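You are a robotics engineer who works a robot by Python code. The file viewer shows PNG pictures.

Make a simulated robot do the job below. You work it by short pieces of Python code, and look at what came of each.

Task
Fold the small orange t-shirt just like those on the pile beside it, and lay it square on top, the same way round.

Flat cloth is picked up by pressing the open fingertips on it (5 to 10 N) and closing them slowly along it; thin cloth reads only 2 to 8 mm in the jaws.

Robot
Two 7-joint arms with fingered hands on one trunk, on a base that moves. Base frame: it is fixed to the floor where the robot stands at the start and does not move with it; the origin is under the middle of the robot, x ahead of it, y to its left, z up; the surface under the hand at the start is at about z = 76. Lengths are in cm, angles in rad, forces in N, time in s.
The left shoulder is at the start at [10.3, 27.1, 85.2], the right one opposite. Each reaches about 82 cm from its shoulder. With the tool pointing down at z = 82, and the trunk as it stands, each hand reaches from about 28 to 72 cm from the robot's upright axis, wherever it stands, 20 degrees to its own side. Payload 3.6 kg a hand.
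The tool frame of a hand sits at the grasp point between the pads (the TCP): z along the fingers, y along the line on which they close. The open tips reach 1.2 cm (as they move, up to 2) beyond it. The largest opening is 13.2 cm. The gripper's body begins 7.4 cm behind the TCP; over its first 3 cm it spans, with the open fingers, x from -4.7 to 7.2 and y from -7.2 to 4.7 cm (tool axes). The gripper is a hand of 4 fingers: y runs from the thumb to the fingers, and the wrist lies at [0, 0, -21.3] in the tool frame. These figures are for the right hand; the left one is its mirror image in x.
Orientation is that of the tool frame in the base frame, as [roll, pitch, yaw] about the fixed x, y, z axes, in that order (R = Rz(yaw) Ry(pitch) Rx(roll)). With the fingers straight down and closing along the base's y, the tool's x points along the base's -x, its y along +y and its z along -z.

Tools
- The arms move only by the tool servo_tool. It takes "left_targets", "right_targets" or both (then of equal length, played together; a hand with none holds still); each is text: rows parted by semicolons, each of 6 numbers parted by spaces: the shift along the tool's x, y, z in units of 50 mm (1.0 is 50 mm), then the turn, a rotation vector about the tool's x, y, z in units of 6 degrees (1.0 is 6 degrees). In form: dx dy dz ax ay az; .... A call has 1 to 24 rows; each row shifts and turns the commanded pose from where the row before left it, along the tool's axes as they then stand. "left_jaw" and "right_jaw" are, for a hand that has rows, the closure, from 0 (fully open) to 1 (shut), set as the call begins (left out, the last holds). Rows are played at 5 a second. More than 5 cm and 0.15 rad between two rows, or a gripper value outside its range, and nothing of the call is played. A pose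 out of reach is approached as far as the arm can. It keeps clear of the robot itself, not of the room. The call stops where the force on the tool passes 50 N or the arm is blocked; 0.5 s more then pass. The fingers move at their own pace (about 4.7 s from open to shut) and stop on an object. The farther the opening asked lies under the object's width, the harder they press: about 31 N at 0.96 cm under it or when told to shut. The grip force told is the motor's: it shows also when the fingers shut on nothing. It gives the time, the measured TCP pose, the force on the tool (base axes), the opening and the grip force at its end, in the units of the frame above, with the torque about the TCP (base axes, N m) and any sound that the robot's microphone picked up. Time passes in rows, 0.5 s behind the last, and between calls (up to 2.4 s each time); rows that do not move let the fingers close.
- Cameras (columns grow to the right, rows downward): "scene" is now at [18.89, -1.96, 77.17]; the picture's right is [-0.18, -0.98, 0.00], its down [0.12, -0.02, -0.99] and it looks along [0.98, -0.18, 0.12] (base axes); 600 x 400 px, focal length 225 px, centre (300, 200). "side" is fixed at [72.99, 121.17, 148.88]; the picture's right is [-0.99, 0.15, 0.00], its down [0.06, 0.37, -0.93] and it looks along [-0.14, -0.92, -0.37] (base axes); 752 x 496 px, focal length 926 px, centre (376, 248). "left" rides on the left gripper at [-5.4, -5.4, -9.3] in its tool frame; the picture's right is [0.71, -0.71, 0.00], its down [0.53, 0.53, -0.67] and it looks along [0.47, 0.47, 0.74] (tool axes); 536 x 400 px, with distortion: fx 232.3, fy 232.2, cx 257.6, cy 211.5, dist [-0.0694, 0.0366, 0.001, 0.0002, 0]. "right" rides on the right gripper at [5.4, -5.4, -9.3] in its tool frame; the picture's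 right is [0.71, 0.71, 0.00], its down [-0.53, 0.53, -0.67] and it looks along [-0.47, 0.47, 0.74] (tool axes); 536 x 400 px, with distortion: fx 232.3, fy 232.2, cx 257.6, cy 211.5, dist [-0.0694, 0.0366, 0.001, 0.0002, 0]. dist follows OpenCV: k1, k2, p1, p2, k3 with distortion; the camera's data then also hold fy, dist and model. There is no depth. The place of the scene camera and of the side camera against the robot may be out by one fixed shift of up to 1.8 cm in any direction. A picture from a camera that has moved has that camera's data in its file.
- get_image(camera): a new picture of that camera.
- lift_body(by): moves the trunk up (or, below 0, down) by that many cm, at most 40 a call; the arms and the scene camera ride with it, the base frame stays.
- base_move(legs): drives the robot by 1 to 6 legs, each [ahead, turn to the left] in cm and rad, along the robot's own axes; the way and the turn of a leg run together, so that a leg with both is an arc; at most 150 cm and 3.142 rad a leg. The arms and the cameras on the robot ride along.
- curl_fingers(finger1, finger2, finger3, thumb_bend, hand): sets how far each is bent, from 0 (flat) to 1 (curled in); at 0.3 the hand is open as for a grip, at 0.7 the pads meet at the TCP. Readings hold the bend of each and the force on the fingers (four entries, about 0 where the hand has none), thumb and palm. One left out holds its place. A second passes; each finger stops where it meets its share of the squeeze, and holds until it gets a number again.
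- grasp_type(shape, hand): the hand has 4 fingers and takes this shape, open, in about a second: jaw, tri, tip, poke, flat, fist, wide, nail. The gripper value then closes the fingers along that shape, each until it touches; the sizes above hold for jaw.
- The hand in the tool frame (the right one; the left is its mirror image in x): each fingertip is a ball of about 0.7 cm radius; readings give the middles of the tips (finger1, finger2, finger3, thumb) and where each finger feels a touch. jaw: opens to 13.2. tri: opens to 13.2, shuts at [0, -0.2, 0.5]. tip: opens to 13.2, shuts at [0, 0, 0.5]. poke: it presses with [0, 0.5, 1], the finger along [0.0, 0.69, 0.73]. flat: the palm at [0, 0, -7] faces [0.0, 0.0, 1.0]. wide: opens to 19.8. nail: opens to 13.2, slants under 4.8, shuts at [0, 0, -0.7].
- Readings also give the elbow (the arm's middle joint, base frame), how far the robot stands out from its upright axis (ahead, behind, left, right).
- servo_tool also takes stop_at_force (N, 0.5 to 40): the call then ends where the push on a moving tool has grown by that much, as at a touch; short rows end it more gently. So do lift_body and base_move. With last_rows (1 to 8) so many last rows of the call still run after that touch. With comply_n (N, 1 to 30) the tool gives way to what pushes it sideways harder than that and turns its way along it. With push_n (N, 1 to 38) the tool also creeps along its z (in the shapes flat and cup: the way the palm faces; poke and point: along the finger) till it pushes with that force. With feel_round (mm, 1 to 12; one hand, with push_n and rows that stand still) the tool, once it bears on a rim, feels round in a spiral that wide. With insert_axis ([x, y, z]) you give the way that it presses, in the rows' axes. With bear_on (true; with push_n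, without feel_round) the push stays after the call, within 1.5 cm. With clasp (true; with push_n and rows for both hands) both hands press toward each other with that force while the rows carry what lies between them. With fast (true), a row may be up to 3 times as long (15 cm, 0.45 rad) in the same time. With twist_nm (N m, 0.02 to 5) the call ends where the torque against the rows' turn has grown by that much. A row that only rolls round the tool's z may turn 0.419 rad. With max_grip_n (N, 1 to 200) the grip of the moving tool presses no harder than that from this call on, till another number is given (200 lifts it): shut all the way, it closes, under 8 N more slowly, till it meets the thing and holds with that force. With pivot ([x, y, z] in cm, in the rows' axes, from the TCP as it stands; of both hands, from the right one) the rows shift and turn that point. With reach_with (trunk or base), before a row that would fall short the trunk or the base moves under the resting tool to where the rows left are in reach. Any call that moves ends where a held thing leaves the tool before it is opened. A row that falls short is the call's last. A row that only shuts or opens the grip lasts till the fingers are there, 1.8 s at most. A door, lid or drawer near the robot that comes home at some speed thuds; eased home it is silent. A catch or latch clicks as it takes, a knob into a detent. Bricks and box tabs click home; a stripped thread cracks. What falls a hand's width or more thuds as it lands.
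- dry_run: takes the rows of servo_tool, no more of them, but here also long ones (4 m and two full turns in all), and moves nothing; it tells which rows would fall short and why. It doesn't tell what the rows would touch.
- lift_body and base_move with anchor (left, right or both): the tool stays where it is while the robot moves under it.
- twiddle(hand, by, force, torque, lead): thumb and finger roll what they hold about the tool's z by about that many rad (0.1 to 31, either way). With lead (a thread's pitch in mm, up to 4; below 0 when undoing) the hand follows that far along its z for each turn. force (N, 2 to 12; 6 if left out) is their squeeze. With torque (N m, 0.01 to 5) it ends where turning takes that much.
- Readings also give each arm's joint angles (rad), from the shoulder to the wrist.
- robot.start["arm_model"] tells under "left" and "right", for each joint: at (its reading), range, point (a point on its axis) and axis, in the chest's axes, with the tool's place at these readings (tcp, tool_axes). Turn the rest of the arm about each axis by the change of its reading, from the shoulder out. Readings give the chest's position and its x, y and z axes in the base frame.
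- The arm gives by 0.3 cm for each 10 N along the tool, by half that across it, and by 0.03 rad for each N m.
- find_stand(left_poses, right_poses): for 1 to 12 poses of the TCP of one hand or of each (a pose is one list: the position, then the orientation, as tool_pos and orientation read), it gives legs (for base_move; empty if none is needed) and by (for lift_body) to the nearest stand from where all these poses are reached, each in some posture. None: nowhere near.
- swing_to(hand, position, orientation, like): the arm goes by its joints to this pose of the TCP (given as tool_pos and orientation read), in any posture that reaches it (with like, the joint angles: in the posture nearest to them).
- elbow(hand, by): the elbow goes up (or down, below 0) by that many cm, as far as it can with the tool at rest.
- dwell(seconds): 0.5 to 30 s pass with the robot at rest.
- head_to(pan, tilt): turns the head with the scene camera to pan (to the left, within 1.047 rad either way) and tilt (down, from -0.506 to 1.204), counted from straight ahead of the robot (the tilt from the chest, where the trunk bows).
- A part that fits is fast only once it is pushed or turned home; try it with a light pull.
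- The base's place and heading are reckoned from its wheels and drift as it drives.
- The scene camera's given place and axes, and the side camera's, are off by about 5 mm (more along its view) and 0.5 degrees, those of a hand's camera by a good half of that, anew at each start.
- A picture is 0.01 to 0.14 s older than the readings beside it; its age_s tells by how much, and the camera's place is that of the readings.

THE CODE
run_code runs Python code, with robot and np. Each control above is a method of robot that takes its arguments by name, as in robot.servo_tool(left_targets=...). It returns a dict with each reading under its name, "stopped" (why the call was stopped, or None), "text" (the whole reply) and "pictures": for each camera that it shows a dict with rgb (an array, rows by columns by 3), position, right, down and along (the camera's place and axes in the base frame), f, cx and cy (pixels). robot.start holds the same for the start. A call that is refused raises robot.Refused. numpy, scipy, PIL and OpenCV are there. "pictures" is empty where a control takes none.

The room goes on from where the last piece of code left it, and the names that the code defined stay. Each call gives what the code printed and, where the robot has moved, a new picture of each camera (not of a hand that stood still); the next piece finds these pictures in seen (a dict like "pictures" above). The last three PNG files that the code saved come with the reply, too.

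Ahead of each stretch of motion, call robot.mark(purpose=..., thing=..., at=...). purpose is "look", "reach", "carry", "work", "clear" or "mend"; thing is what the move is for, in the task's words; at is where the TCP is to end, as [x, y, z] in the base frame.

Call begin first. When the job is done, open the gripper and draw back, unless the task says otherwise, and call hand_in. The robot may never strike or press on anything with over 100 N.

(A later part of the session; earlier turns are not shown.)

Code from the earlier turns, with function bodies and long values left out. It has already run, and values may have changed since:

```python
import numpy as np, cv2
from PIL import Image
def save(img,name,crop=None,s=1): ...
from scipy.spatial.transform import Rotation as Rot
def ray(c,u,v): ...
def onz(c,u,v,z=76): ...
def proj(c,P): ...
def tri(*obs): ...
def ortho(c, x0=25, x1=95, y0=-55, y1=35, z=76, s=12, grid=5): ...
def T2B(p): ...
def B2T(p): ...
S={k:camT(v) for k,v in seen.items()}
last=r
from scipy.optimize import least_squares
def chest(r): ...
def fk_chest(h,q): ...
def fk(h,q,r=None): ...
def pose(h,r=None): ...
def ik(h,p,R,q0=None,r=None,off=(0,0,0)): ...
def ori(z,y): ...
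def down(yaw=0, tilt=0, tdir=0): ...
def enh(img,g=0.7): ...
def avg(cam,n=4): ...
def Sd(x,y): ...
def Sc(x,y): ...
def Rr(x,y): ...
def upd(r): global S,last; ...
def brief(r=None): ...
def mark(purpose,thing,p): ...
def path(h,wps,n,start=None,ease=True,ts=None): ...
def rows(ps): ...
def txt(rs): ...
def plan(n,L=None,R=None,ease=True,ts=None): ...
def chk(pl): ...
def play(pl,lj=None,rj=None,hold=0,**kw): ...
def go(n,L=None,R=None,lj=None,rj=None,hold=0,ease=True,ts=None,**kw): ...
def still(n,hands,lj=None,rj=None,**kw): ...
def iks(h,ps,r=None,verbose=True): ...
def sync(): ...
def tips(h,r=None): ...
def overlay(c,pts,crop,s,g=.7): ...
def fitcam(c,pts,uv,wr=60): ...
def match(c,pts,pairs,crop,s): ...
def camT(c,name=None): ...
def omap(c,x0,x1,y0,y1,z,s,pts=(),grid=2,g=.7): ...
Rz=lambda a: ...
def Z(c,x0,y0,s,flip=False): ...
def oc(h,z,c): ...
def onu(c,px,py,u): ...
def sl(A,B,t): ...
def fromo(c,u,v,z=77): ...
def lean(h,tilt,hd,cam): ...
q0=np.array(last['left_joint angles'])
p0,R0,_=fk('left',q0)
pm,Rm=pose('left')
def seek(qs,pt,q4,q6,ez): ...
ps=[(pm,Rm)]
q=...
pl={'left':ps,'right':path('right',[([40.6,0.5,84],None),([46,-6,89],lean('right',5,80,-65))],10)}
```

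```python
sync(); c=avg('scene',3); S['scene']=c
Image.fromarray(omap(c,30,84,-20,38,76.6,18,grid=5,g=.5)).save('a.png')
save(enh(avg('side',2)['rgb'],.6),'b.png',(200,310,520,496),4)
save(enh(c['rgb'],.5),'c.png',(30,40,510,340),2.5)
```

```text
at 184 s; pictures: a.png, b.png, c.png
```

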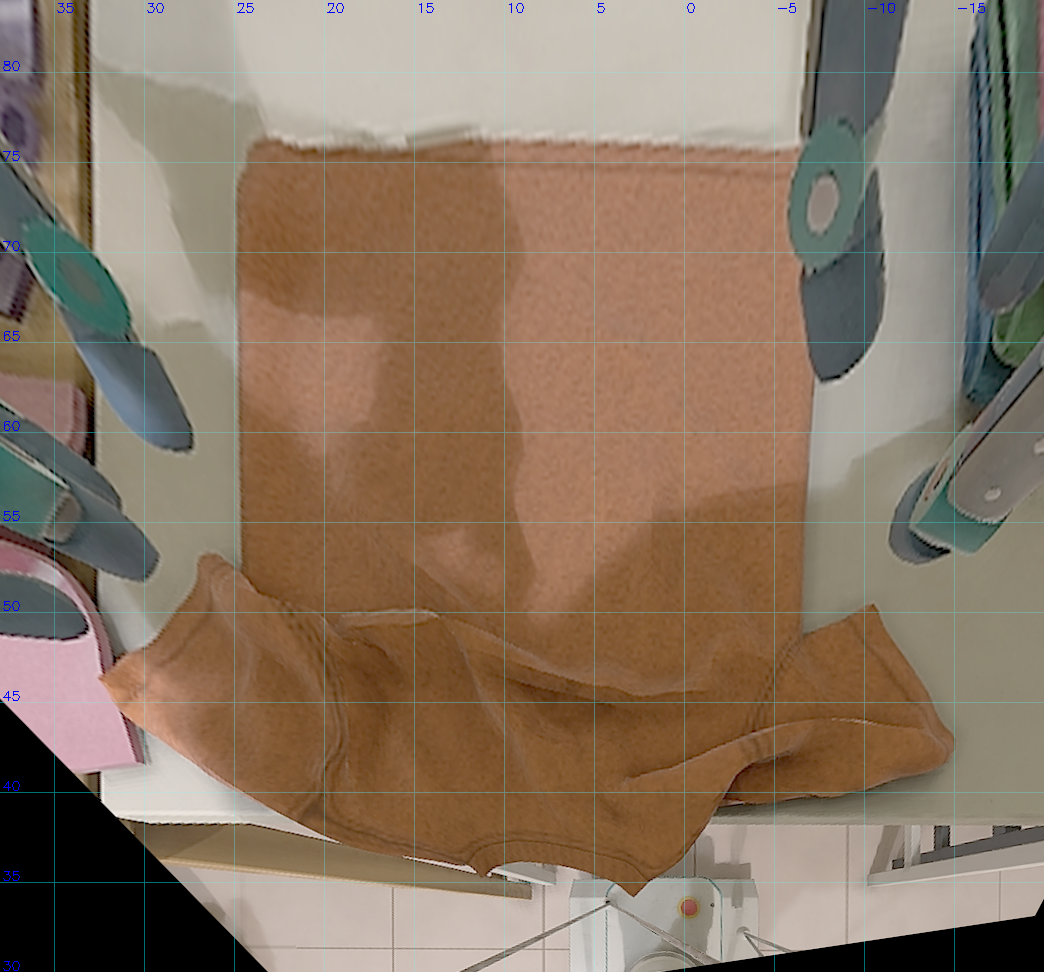

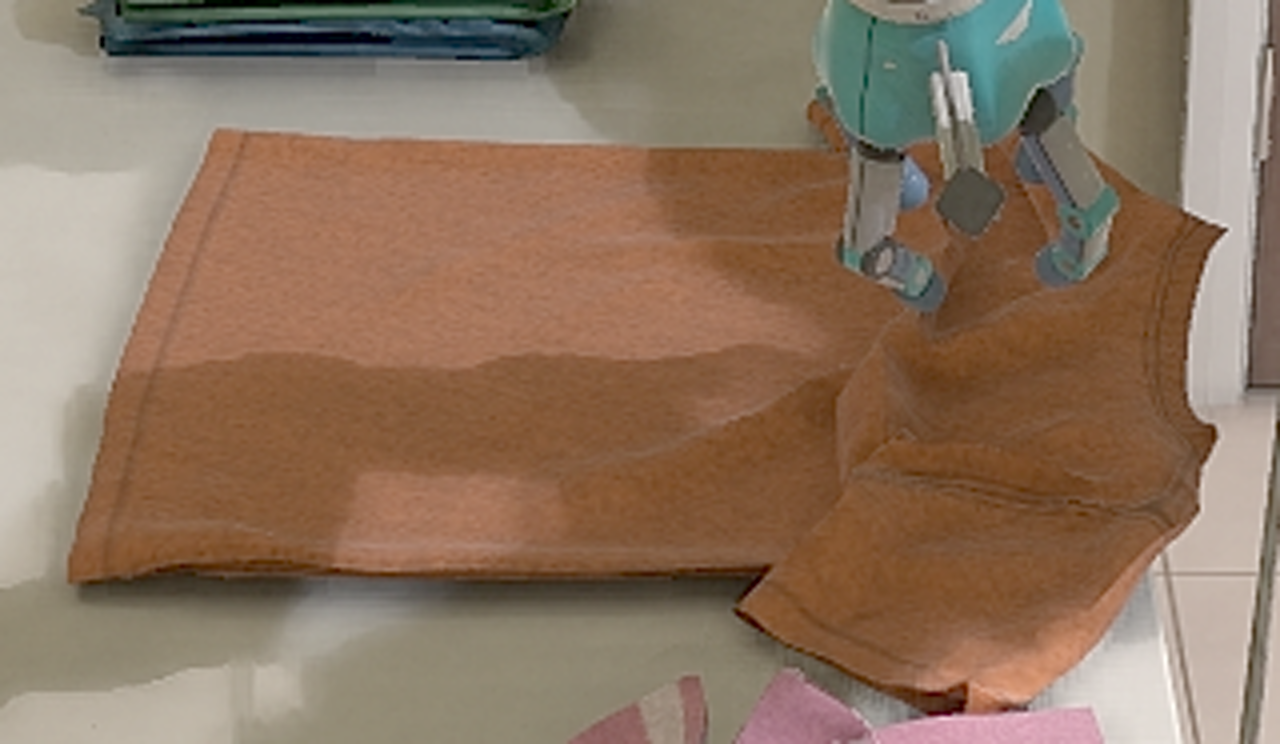

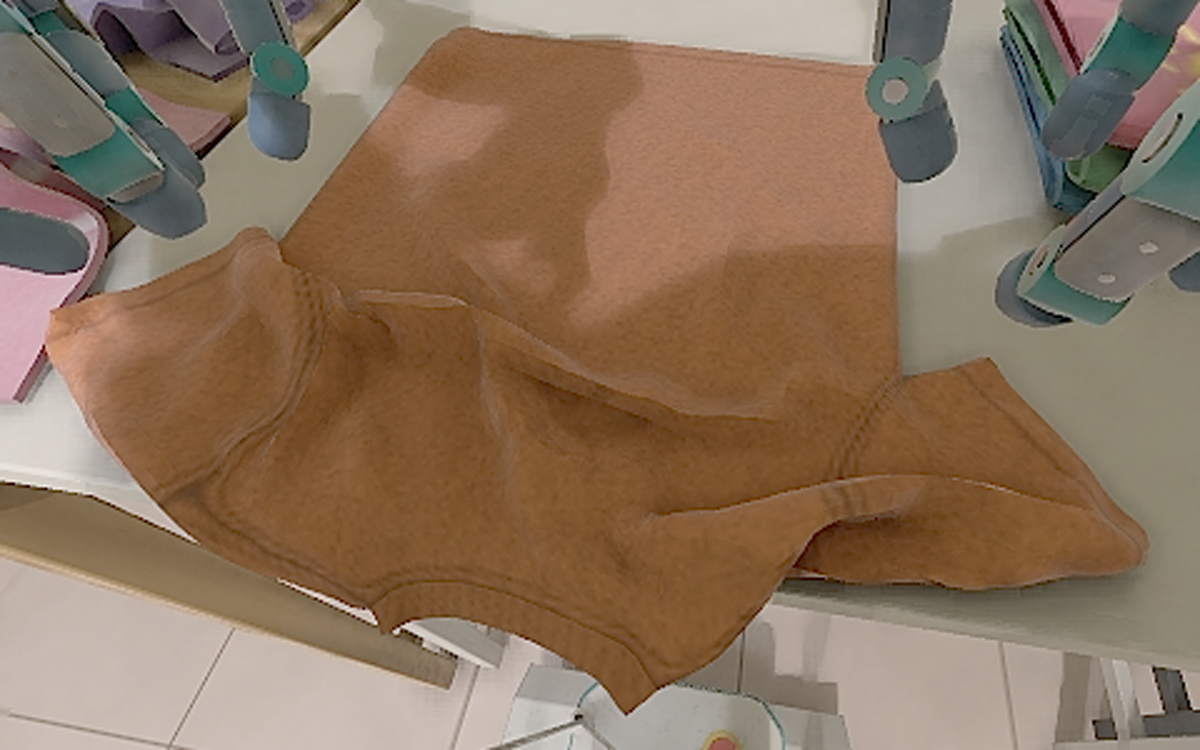

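```python
S4=dict(S); S4['side']=avg('side',1)
sc=Z(S['scene'],30,40,2.5); sd=Z(S4['side'],200,310,4)
print('L cuff low',tri(sc(255,232),sd(738,610)))
print('L shoulder',tri(sc(172,495),sd(1165,520)))
print('collar L',tri(sc(385,632),sd(1215,432)),'collar R',tri(sc(628,713),sd(1225,230)))
print('L cuff top',tri(sc(50,315),sd(965,690)))
print('R ridge',tri(sc(840,497),(S['right'],293,141)))
print('R cuff low',tri(sc(988,358),(S['right'],232,33)),'R cuff top',tri(sc(1145,550),(S['right'],363,18)),'R pit',tri(sc(900,378),(S['right'],232,80)))
save(enh(S['right']['rgb'],.5),'c.png',(200,0,400,260),4)
mark('reach','left cuff and right shoulder of the orange t-shirt',[43,-4.5,84])
r=upd(robot.base_move(legs=[[-6,0]],anchor='both')); brief(); print(r['robot x, y, heading'])
for h in ('left','right'): print(h,B2T(last[h+'_elbow']).round(1),last[h+'_joint angles'])
```

```text
L cuff low (array([53.15, 26.52, 76.39]), [0.05, 0.05])
L shoulder (array([38.44, 21.26, 76.56]), [0.31, 0.31])
collar L (array([35.4 , 12.27, 74.49]), [0.19, 0.19]) collar R (array([33.98,  2.69, 77.82]), [0.18, 0.18])
L cuff top (array([45.81, 31.8 , 76.96]), [0.03, 0.03])
R ridge (array([42.26, -4.04, 76.77]), [0.34, 0.34])
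R cuff low (array([ 50.41, -10.16,  76.87]), [0.28, 0.28]) R cuff top (array([ 42.37, -14.83,  76.43]), [0.18, 0.18]) R pit (array([49.39, -6.71, 75.81]), [0.13, 0.13])
t=185.8 stopped=None
 left p=[44.79 17.78 87.07] z=[-0.18 -0.35 -0.92] y=[-0.63 -0.68  0.38] F=[-0.2 -0.1 -0.4] open=4.99 grip=0.1 ff=[0.0, 0.0, 0.1, 0.1, 0.0, 0.0]
 right p=[45.83 -5.92 88.97] z=[ 0.01  0.08 -1.  ] y=[-0.94  0.34  0.02] F=[ 0.8  0.2 -0.3] open=5.09 grip=0.1 ff=[0.0, 0.1, 0.0, 0.0, 0.0, 0.1]
[10.96, -0.29, -0.161]
left [ 38.7  50.4 117.1] [1.447, 1.148, -1.6, 2.152, -1.328, 0.939, 1.99]
right [ 45.3 -36.5 111.9] [1.403, 0.688, -1.304, 2.086, -1.695, 1.449, 2.016]
at 186 s; pictures: scene, left, side, c.png
```

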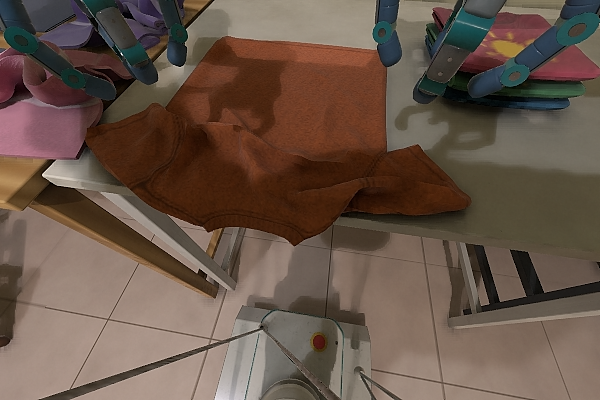

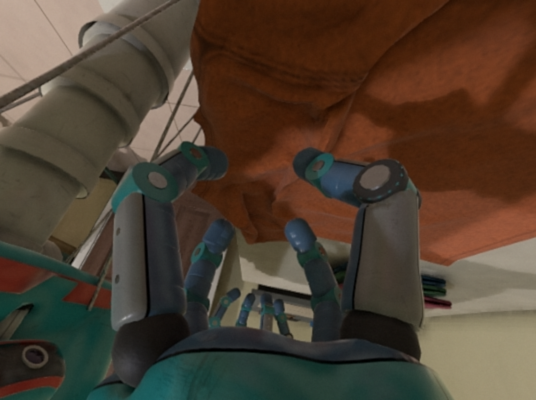

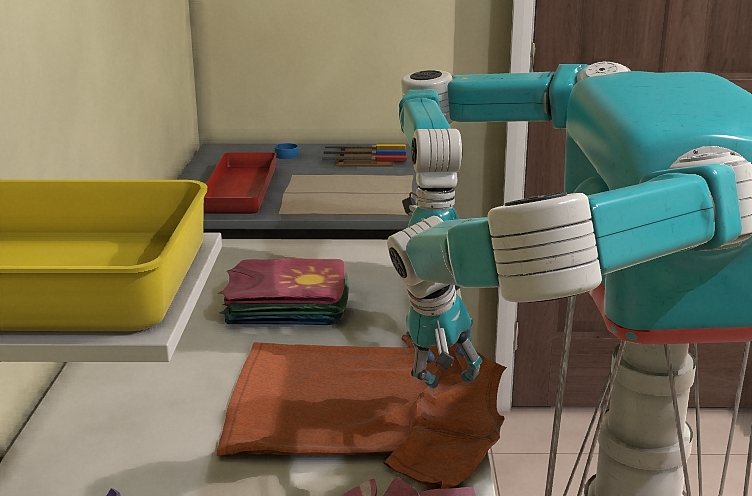

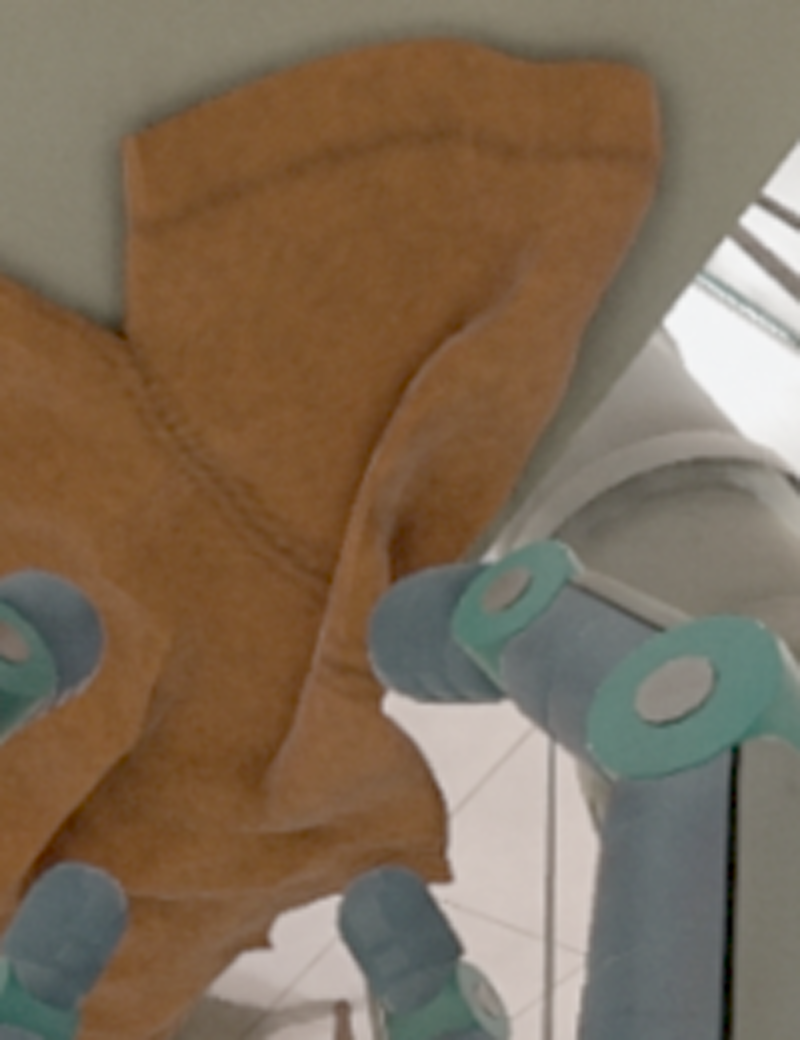

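```python
sync()
print('R ridge',tri(sc(840,497),(S4['right'],287,170)),tri((S['scene'],354,186),(S4['right'],287,170)))
RLa=lean('left',0,0,62); RRa=lean('right',0,0,-80)
mark('reach','left cuff and right shoulder of the orange t-shirt',[41.5,-4.5,83])
pl=plan(10,L=[([47,25,85],sl(pose('left')[1],RLa,.8)),([48.2,27.6,81.5],RLa)],R=[([42.5,-5,86],sl(pose('right')[1],RRa,.8)),([41.5,-4.8,83],RRa)]); chk(pl)
r=play(pl,lj=0.58,rj=0.6)
for h in ('left','right'): print(h,B2T(last[h+'_elbow']).round(1),last[h+'_joint angles'])
```

```text
R ridge (array([41.59, -2.87, 79.3 ]), [0.41, 0.41]) (array([41.33, -2.14, 78.26]), [0.23, 0.23])
left n 10 max step cm 2.04 rad 0.084
right n 10 max step cm 1.04 rad 0.039
every row is in reach
left fingertips at the last pose, as now bent (base frame): [[51.5, 22.7, 80.9], [48.8, 19.1, 81.0], [52.4, 16.4, 81.0], [55.1, 19.9, 81.0]]
right fingertips at the last pose, as now bent (base frame): [[37.9, -13.6, 82.5], [37.8, -9.1, 82.5], [42.4, -9.0, 82.5], [42.4, -13.5, 82.5]]
t=188.3 stopped=None
 left p=[48.21 27.62 81.5 ] z=[-0. -0. -1.] y=[-0.96 -0.3   0.  ] F=[-0.2  0.2 -0.5] open=5.54 grip=0.1 ff=[0.0, 0.0, 0.1, 0.0, 0.0, 0.0]
 right p=[41.47 -4.77 82.98] z=[ 0.  0. -1.] y=[-0.82  0.57 -0.  ] F=[ 0.6 -0.1 -0.2] open=5.26 grip=0.2 ff=[0.0, 0.1, 0.0, 0.0, 0.0, 0.1]
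left [ 38.1  51.1 116.6] [1.429, 1.173, -1.735, 2.133, -1.74, 1.091, 1.576]
right [ 45.7 -33.1 107.7] [1.328, 0.545, -1.422, 2.103, -1.847, 1.484, 2.433]
at 188 s; pictures: scene, right, left, side
```

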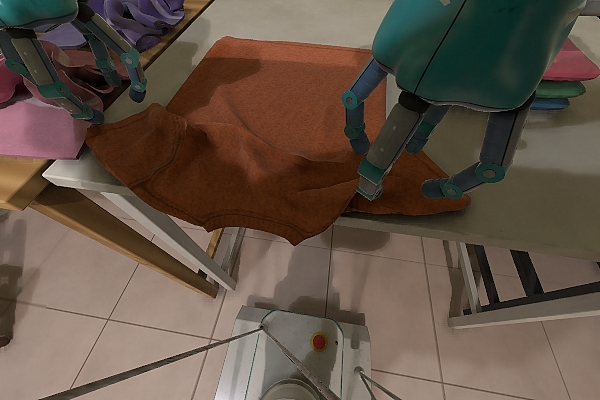

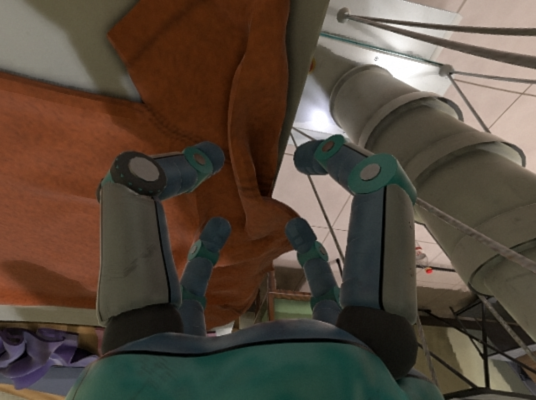

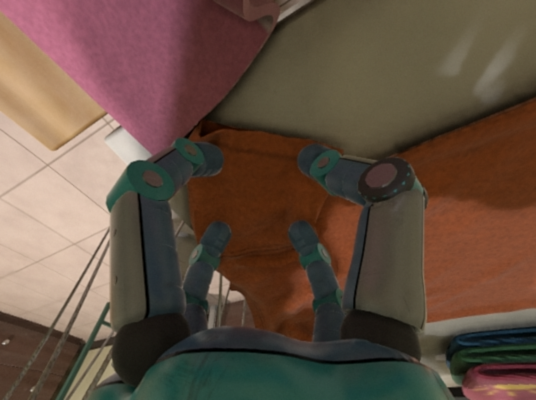

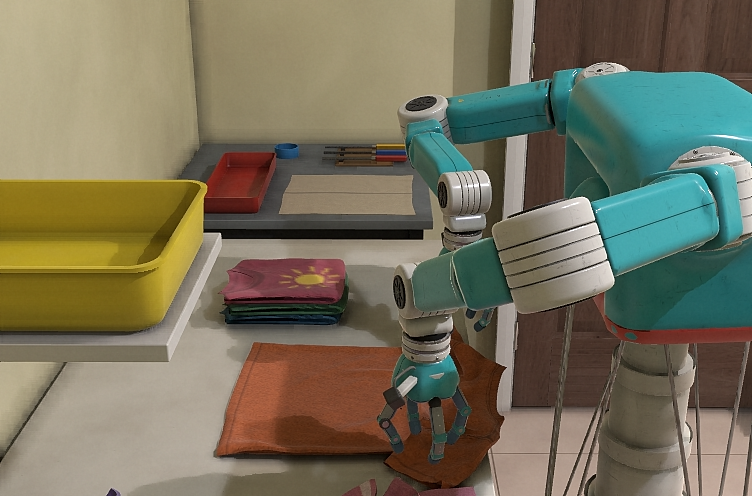

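```python
sync()
Image.fromarray(np.hstack([omap(S['left'],38,58,18,36,76.7,32,tips('left'),g=.5),omap(S['right'],32,52,-16,4,78.7,32,tips('right'),g=.5)])).save('a.png')
save(enh(S['right']['rgb'],.5),'c.png',(170,0,350,280),4)
```

```text
at 188 s; pictures: a.png, c.png
```

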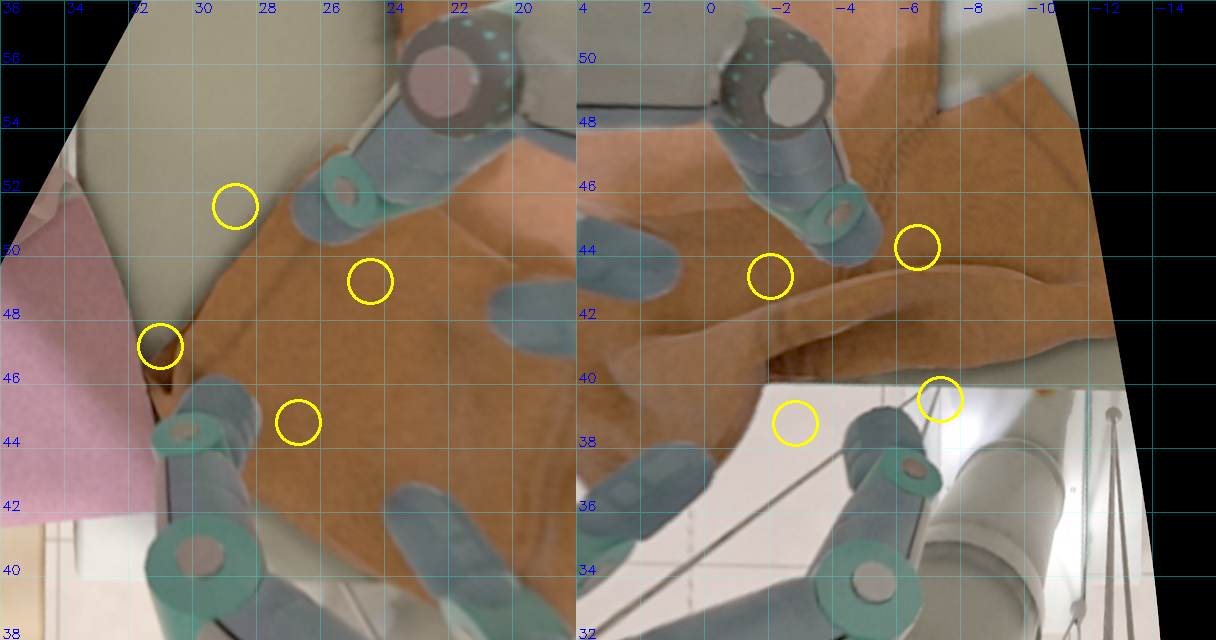

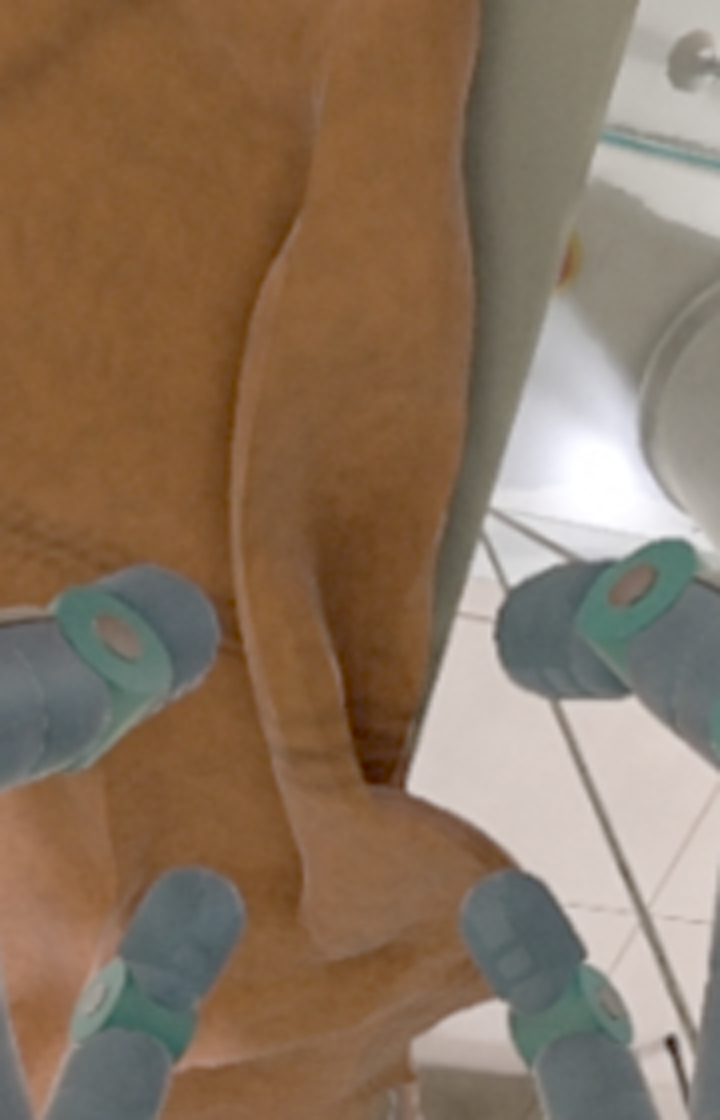

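```python
RRa=lean('right',0,0,-62)
mark('reach','both cuffs of the orange t-shirt',[45.2,-11.8,77.9])
pl=plan(10,L=[([48.3,27.4,80.5],None),([48.3,27.3,77.5],None)],R=[([44.9,-11.2,81.3],RRa),([45.2,-11.8,78.0],RRa)],ts=[0,.6,1]); chk(pl)
r=play(pl,rj=0.58)
mark('work','pinch both cuffs of the orange t-shirt',[45.2,-11.8,77.9])
r=still(10,('left','right'),lj=1,rj=1,push_n=6,max_grip_n=7)
print(r['left_fingertips'],r['right_fingertips'])
```

```text
left n 10 max step cm 0.83 rad 0.000
right n 10 max step cm 1.60 rad 0.065
every row is in reach
left fingertips at the last pose, as now bent (base frame): [[51.5, 22.6, 76.9], [48.5, 18.7, 77.0], [52.4, 15.8, 77.0], [55.4, 19.6, 77.0]]
right fingertips at the last pose, as now bent (base frame): [[41.2, -21.8, 77.5], [39.7, -17.4, 77.5], [44.1, -15.9, 77.5], [45.7, -20.3, 77.5]]
t=190.7 stopped=None
 left p=[48.27 27.25 77.56] z=[-0. -0. -1.] y=[-0.96 -0.3   0.  ] F=[0.1 0.3 1.7] open=5.57 grip=0.0 ff=[0.1, 0.0, 0.1, 0.1, 0.1, 0.0]
 right p=[ 45.17 -11.78  78.02] z=[-0.  0. -1.] y=[-0.96  0.29  0.  ] F=[ 0.5  0.2 -0.3] open=5.57 grip=0.1 ff=[0.1, 0.1, 0.1, 0.0, 0.0, 0.0]
t=195.5 stopped=None
 left p=[48.3  27.23 77.56] z=[ 0. -0. -1.] y=[-0.96 -0.3   0.  ] F=[-0.1 -0.9  5. ] open=0.48 grip=7.1 ff=[0.1, 0.0, 0.0, 0.0, 0.0, 0.1]
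 right p=[ 45.16 -11.77  77.84] z=[ 0.    0.01 -1.  ] y=[-0.96  0.29 -0.  ] F=[0.7 0.6 5.9] open=0.00 grip=6.9 ff=[0.0, 0.0, 0.1, 0.0, 0.0, 0.1]
[[-0.99, -0.03, 0.51], [-0.04, 1.04, 0.66], [1.05, -0.05, 0.55], [0.01, -1.01, 0.61]] [[0.53, -0.03, 0.49], [-0.04, 1.21, 0.61], [-0.51, 0.02, 0.75], [-0.07, -0.75, 0.71]]
at 195 s; pictures: scene, right, left, side
```

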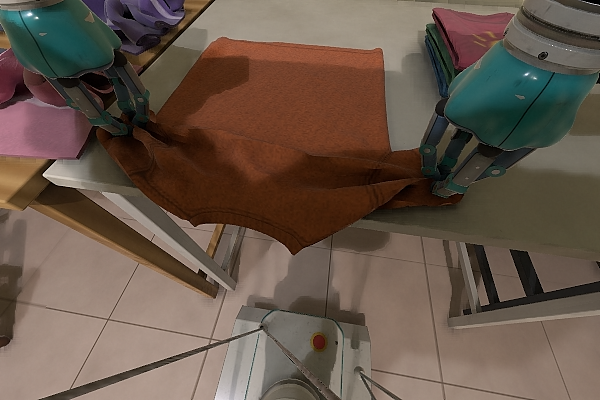

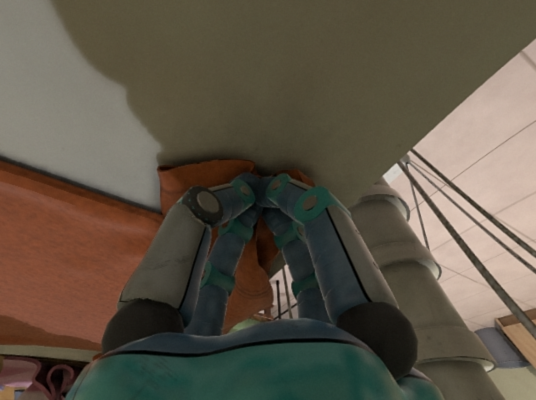

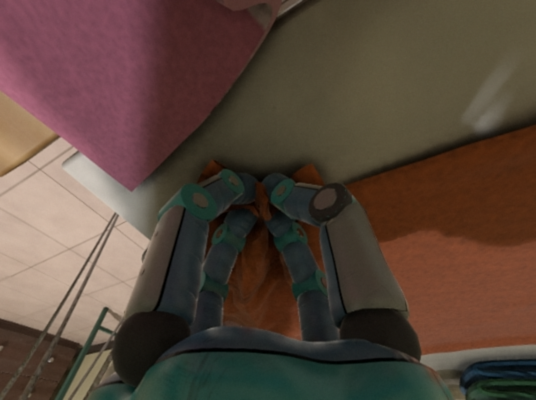

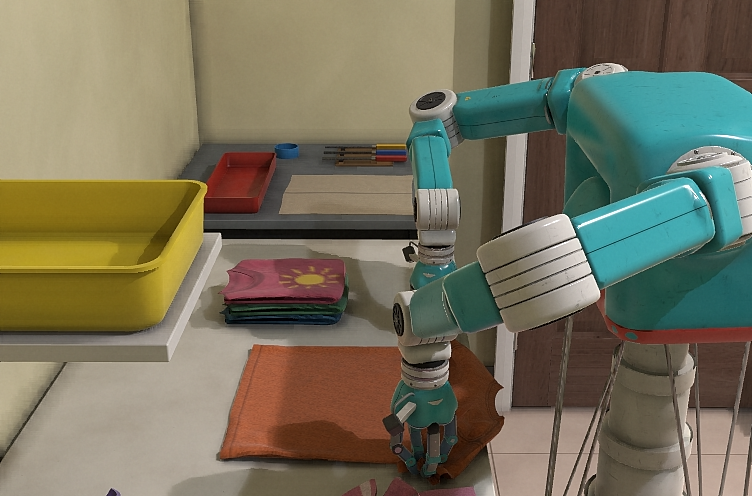

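```python
mark('work','smooth the orange t-shirt between its cuffs',[45,-11.8,80.5])
r=still(2,('left','right'),lj=1,rj=1,max_grip_n=20)
r=go(7,L=[([48,27.4,79],None),([45.6,28.3,80.3],lean('left',12,-100,72))],R=[([45.1,-11.8,79.3],None),([44.6,-11.6,80.6],lean('right',12,100,-72))],hold=2)
print(r['left_fingertips'],r['right_fingertips'])
```

```text
t=196.2 stopped=None
 left p=[48.27 27.25 77.53] z=[ 0. -0. -1.] y=[-0.96 -0.3   0.  ] F=[-0.4 -0.2  4.7] open=0.50 grip=20.2 ff=[0.0, 0.0, 0.0, 0.0, 0.1, 0.0]
 right p=[ 45.17 -11.77  77.82] z=[ 0.    0.01 -1.  ] y=[-0.96  0.29 -0.  ] F=[1.3 0.  4.7] open=0.00 grip=20.4 ff=[0.0, 0.0, 0.0, 0.1, 0.0, 0.1]
t=198.1 stopped=None
 left p=[45.62 28.26 80.11] z=[-0.04 -0.2  -0.98] y=[-0.89 -0.44  0.13] F=[-0.1 -0.4 -0.6] open=0.50 grip=20.2 ff=[0.0, 0.1, 0.1, 0.0, 0.0, 0.0]
 right p=[ 44.64 -11.65  80.36] z=[-0.04  0.2  -0.98] y=[-0.89  0.44  0.12] F=[ 0.8  0.2 -0.7] open=0.00 grip=20.7 ff=[0.0, 0.0, 0.0, 0.0, 0.0, 0.0]
[[-0.9, -0.05, 0.61], [-0.02, 0.97, 0.5], [0.92, -0.04, 0.48], [-0.03, -0.92, 0.49]] [[0.41, -0.06, 0.5], [-0.01, 1.1, 0.56], [-0.36, -0.01, 0.65], [0.02, -0.65, 0.69]]
at 198 s; pictures: scene, right, left, side
```

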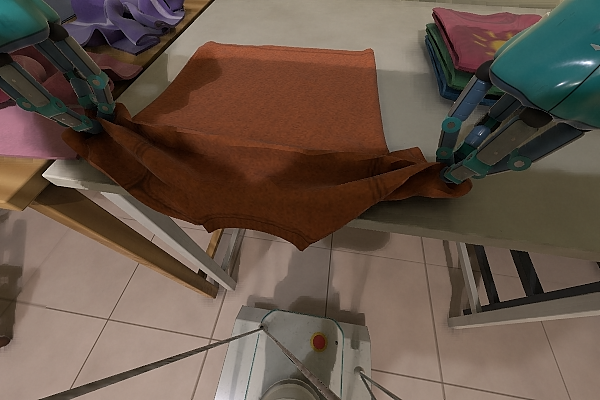

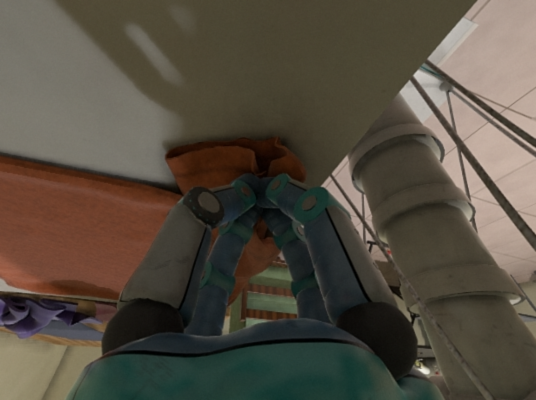

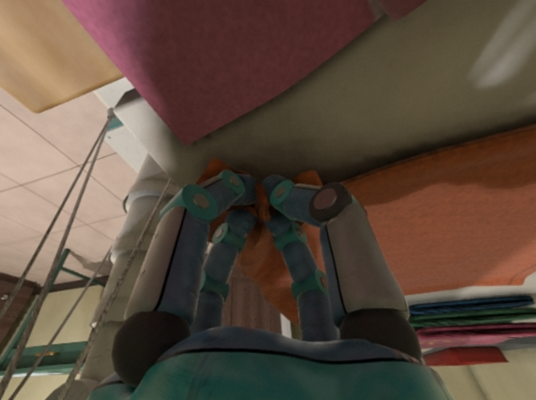

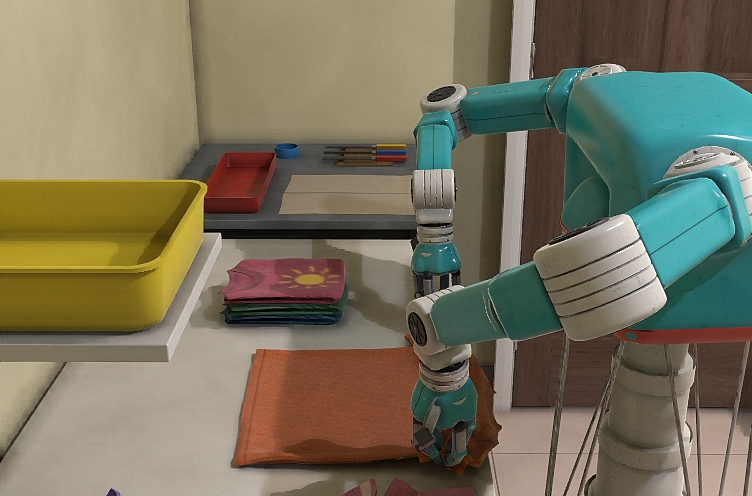

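```python
sync(); c=avg('scene',3); S['scene']=c
Image.fromarray(omap(c,28,82,-20,38,76.6,18,grid=5,g=.5)).save('a.png')
save(enh(c['rgb'],.5),'c.png',(40,30,500,270),2.5)
print(onz(S['side'],232,465,76.3).round(1),onz(S['side'],257,350,76.3).round(1))
for h in ('left','right'): print(h,B2T(last[h+'_elbow']).round(1),last[h+'_joint angles'])
```

```text
[73.8 26.9 76.3] [74.7 -6.4 76.3]
left [ 34.4  54.4 115.8] [1.316, 1.307, -1.719, 2.166, -1.667, 0.892, 1.564]
right [ 41.  -43.8 107.3] [1.166, 0.881, -1.401, 2.142, -1.854, 1.204, 1.967]
at 201 s; pictures: a.png, c.png
```

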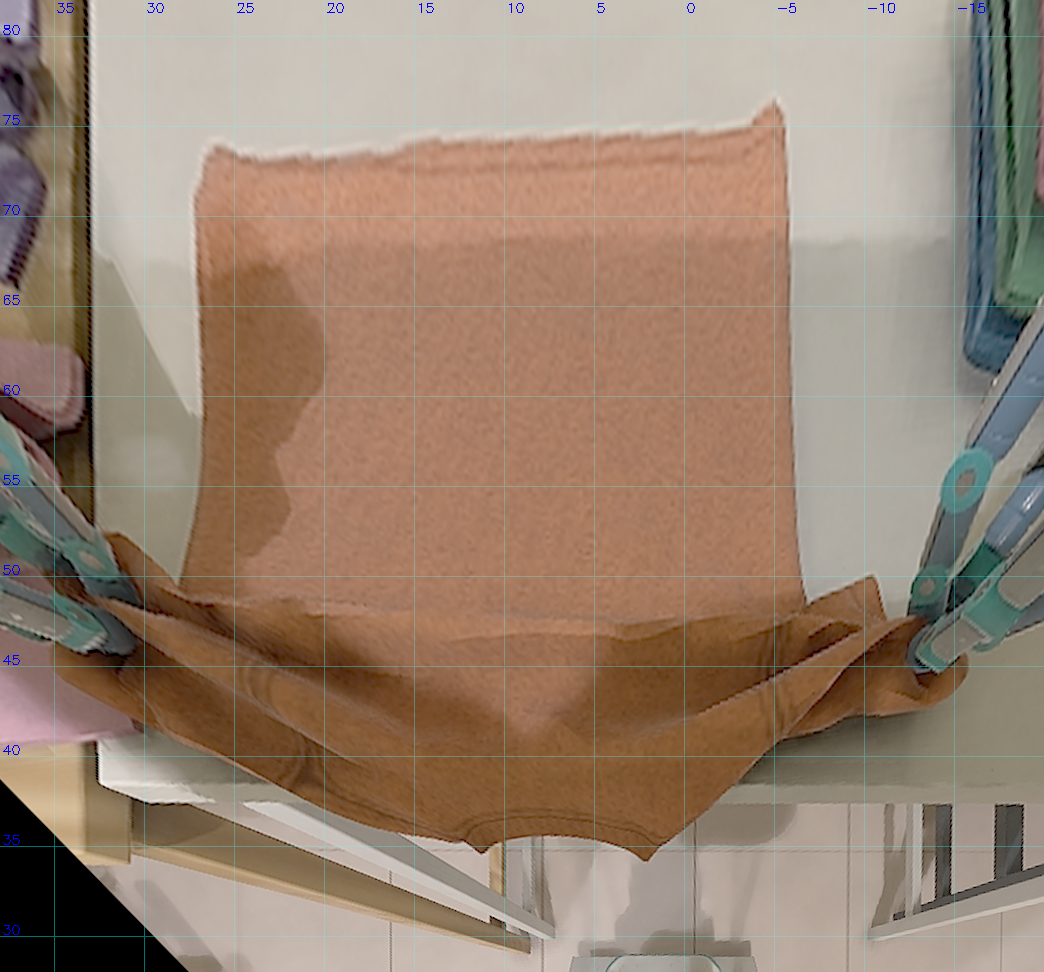

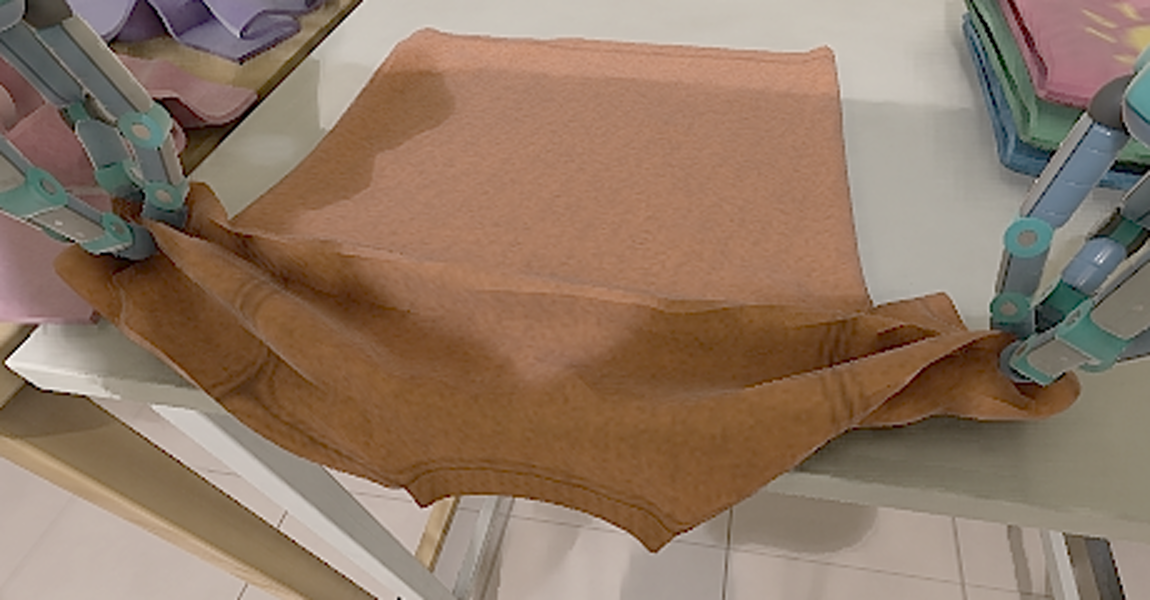

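```python
mark('clear','cuffs of the orange t-shirt',[48,-11,87])
r=go(4,L=[([45.4,28.6,78.6],None)],R=[([43.6,-11.0,79.0],None)])
r=still(4,('left','right'),lj=0.62,rj=0.62)
r=go(8,L=[([45.4,28.6,82],None),([50,27,88],lean('left',0,0,90))],R=[([42.8,-11,82.5],None),([49,-9,88],lean('right',0,0,-80))])
```

```text
t=202.3 stopped=None
 left p=[45.39 28.6  78.57] z=[-0.04 -0.2  -0.98] y=[-0.89 -0.44  0.13] F=[-0.2 -0.3 -0.3] open=0.50 grip=19.6 ff=[0.0, 0.1, 0.0, 0.1, 0.1, 0.1]
 right p=[ 43.58 -11.01  79.06] z=[-0.04  0.2  -0.98] y=[-0.89  0.44  0.12] F=[ 0.6  0.3 -0.4] open=0.00 grip=20.2 ff=[0.0, 0.2, 0.0, 0.1, 0.0, 0.0]
t=203.8 stopped=None
 left p=[45.33 28.67 78.56] z=[-0.04 -0.2  -0.98] y=[-0.89 -0.44  0.13] F=[-0.2 -0.1 -0.3] open=5.04 grip=0.1 ff=[0.1, 0.0, 0.0, 0.0, 0.0, 0.0]
 right p=[ 43.58 -11.01  79.07] z=[-0.04  0.2  -0.98] y=[-0.89  0.44  0.12] F=[ 0.5  0.1 -0.5] open=5.02 grip=0.1 ff=[0.0, 0.0, 0.0, 0.0, 0.0, 0.0]
t=206.0 stopped=None
 left p=[50.02 26.95 88.03] z=[ 0.01 -0.   -1.  ] y=[-0.71 -0.71 -0.  ] F=[-0.5  0.  -0.3] open=5.04 grip=0.0 ff=[0.1, 0.0, 0.0, 0.1, 0.0, 0.1]
 right p=[48.97 -9.03 87.95] z=[-0.01  0.   -1.  ] y=[-0.82  0.57  0.01] F=[ 0.6  0.2 -0.3] open=4.99 grip=0.1 ff=[0.0, 0.0, 0.0, 0.0, 0.1, 0.0]
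at 206 s; pictures: scene, right, left, side
```

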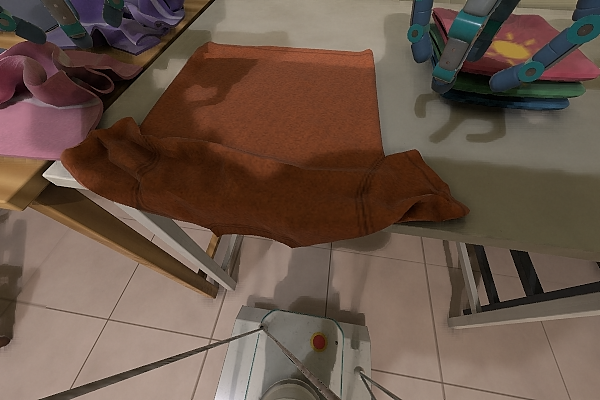

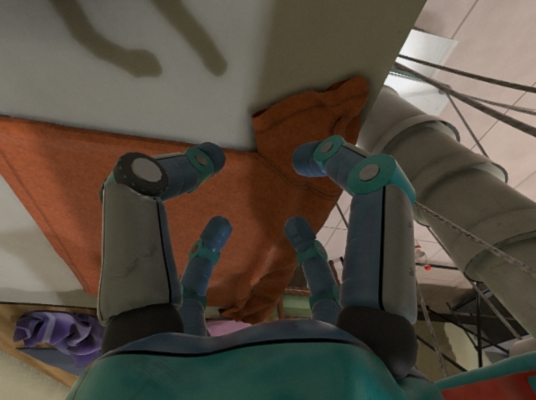

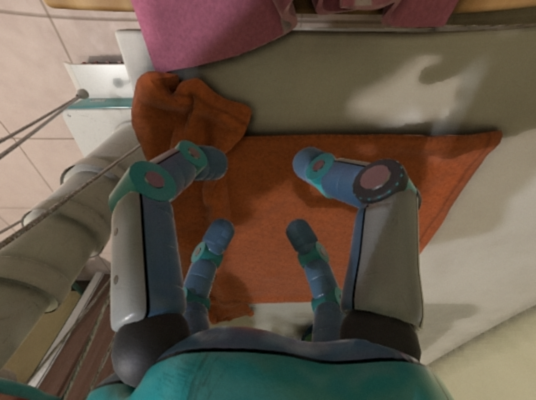

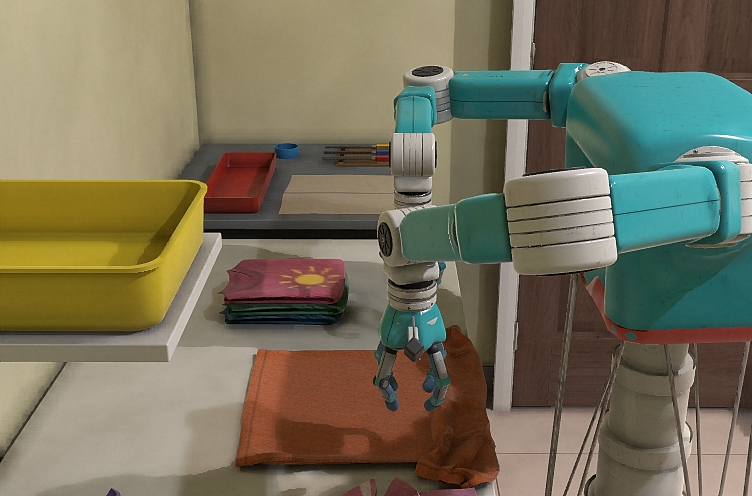

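```python
mark('reach','hem corners of the orange t-shirt',[71.6,-4.9,82])
r=upd(robot.base_move(legs=[[8.5,0]])); brief(); print(r['robot x, y, heading'])
RLa=lean('left',0,0,92); RRa=lean('right',0,0,-88)
pl=plan(10,L=[([67,26.4,86],RLa),([70,26.2,82],RLa)],R=[([68,-5.5,86],RRa),([71.6,-4.9,82.5],RRa)]); chk(pl)
r=play(pl,lj=0.58,rj=0.58)
r=upd(robot.head_to(pan=0.15,tilt=0.8))
for h in ('left','right'): print(h,B2T(last[h+'_elbow']).round(1),last[h+'_joint angles'])
```

```text
t=207.6 stopped=None
 left p=[58.77 26.94 88.02] z=[ 0.01 -0.   -1.  ] y=[-0.71 -0.71 -0.  ] F=[-0.1  0.2 -0.3] open=5.04 grip=0.1 ff=[0.0, 0.1, 0.1, 0.1, 0.0, 0.0]
 right p=[57.74 -9.08 87.98] z=[-0.01  0.01 -1.  ] y=[-0.82  0.57  0.01] F=[ 0.5  0.2 -0.5] open=4.99 grip=0.0 ff=[0.0, 0.1, 0.0, 0.1, 0.1, 0.0]
[19.6, -1.66, -0.162]
left n 10 max step cm 1.60 rad 0.007
right n 10 max step cm 1.93 rad 0.026
every row is in reach
left fingertips at the last pose, as now bent (base frame): [[71.3, 17.2, 81.5], [70.7, 12.7, 81.5], [75.2, 12.1, 81.5], [75.8, 16.6, 81.5]]
right fingertips at the last pose, as now bent (base frame): [[67.4, -18.2, 82.0], [67.9, -13.7, 81.9], [72.4, -14.3, 82.0], [71.9, -18.8, 81.9]]
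t=210.6 stopped=None
 left p=[70.07 26.17 82.08] z=[-0. -0. -1.] y=[-0.68 -0.73  0.  ] F=[-0.6  0.3 -0.3] open=5.52 grip=0.1 ff=[0.0, 0.1, 0.0, 0.0, 0.1, 0.0]
 right p=[71.58 -4.9  82.43] z=[ 0.  0. -1.] y=[-0.73  0.68  0.  ] F=[ 0.6  0.2 -0.2] open=5.38 grip=0.1 ff=[0.1, 0.0, 0.0, 0.1, 0.1, 0.0]
left [ 51.4  45.4 114.7] [1.442, 0.932, -1.634, 1.566, -1.517, 1.168, 1.73]
right [ 55.3 -28.5 109.1] [1.41, 0.41, -1.372, 1.21, -1.672, 1.398, 1.817]
at 212 s; pictures: scene, right, left, side
```

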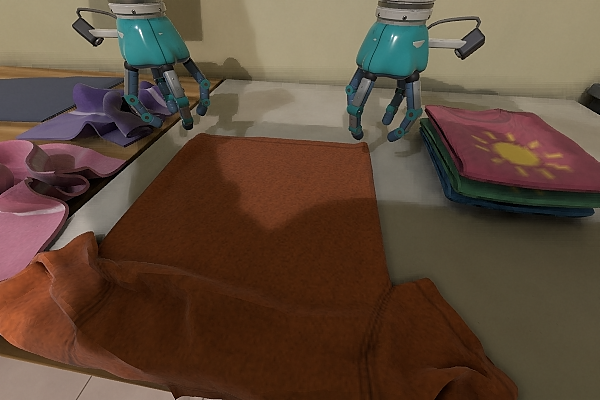

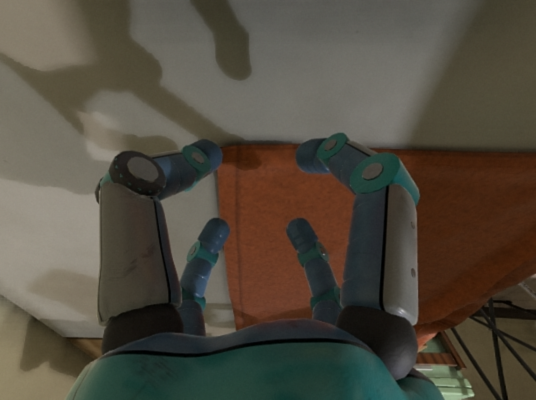

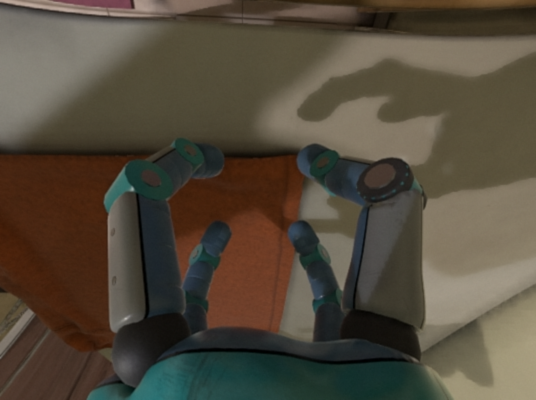

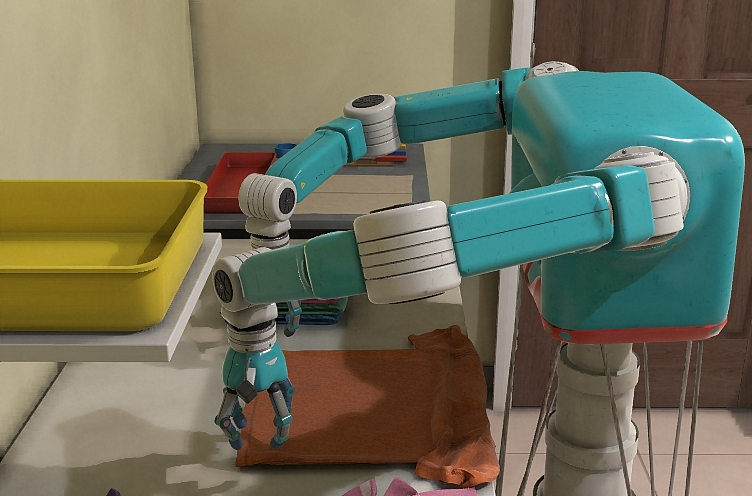

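```python
sync()
Image.fromarray(np.hstack([omap(S['left'],60,80,17,35,76.6,32,tips('left'),g=.6),omap(S['right'],60,80,-14,4,77.0,32,tips('right'),g=.6)])).save('a.png')
Image.fromarray(omap(S['scene'],32,82,-20,38,76.6,18,grid=5,g=.5)).save('b.png')
```

```text
at 212 s; pictures: a.png, b.png
```

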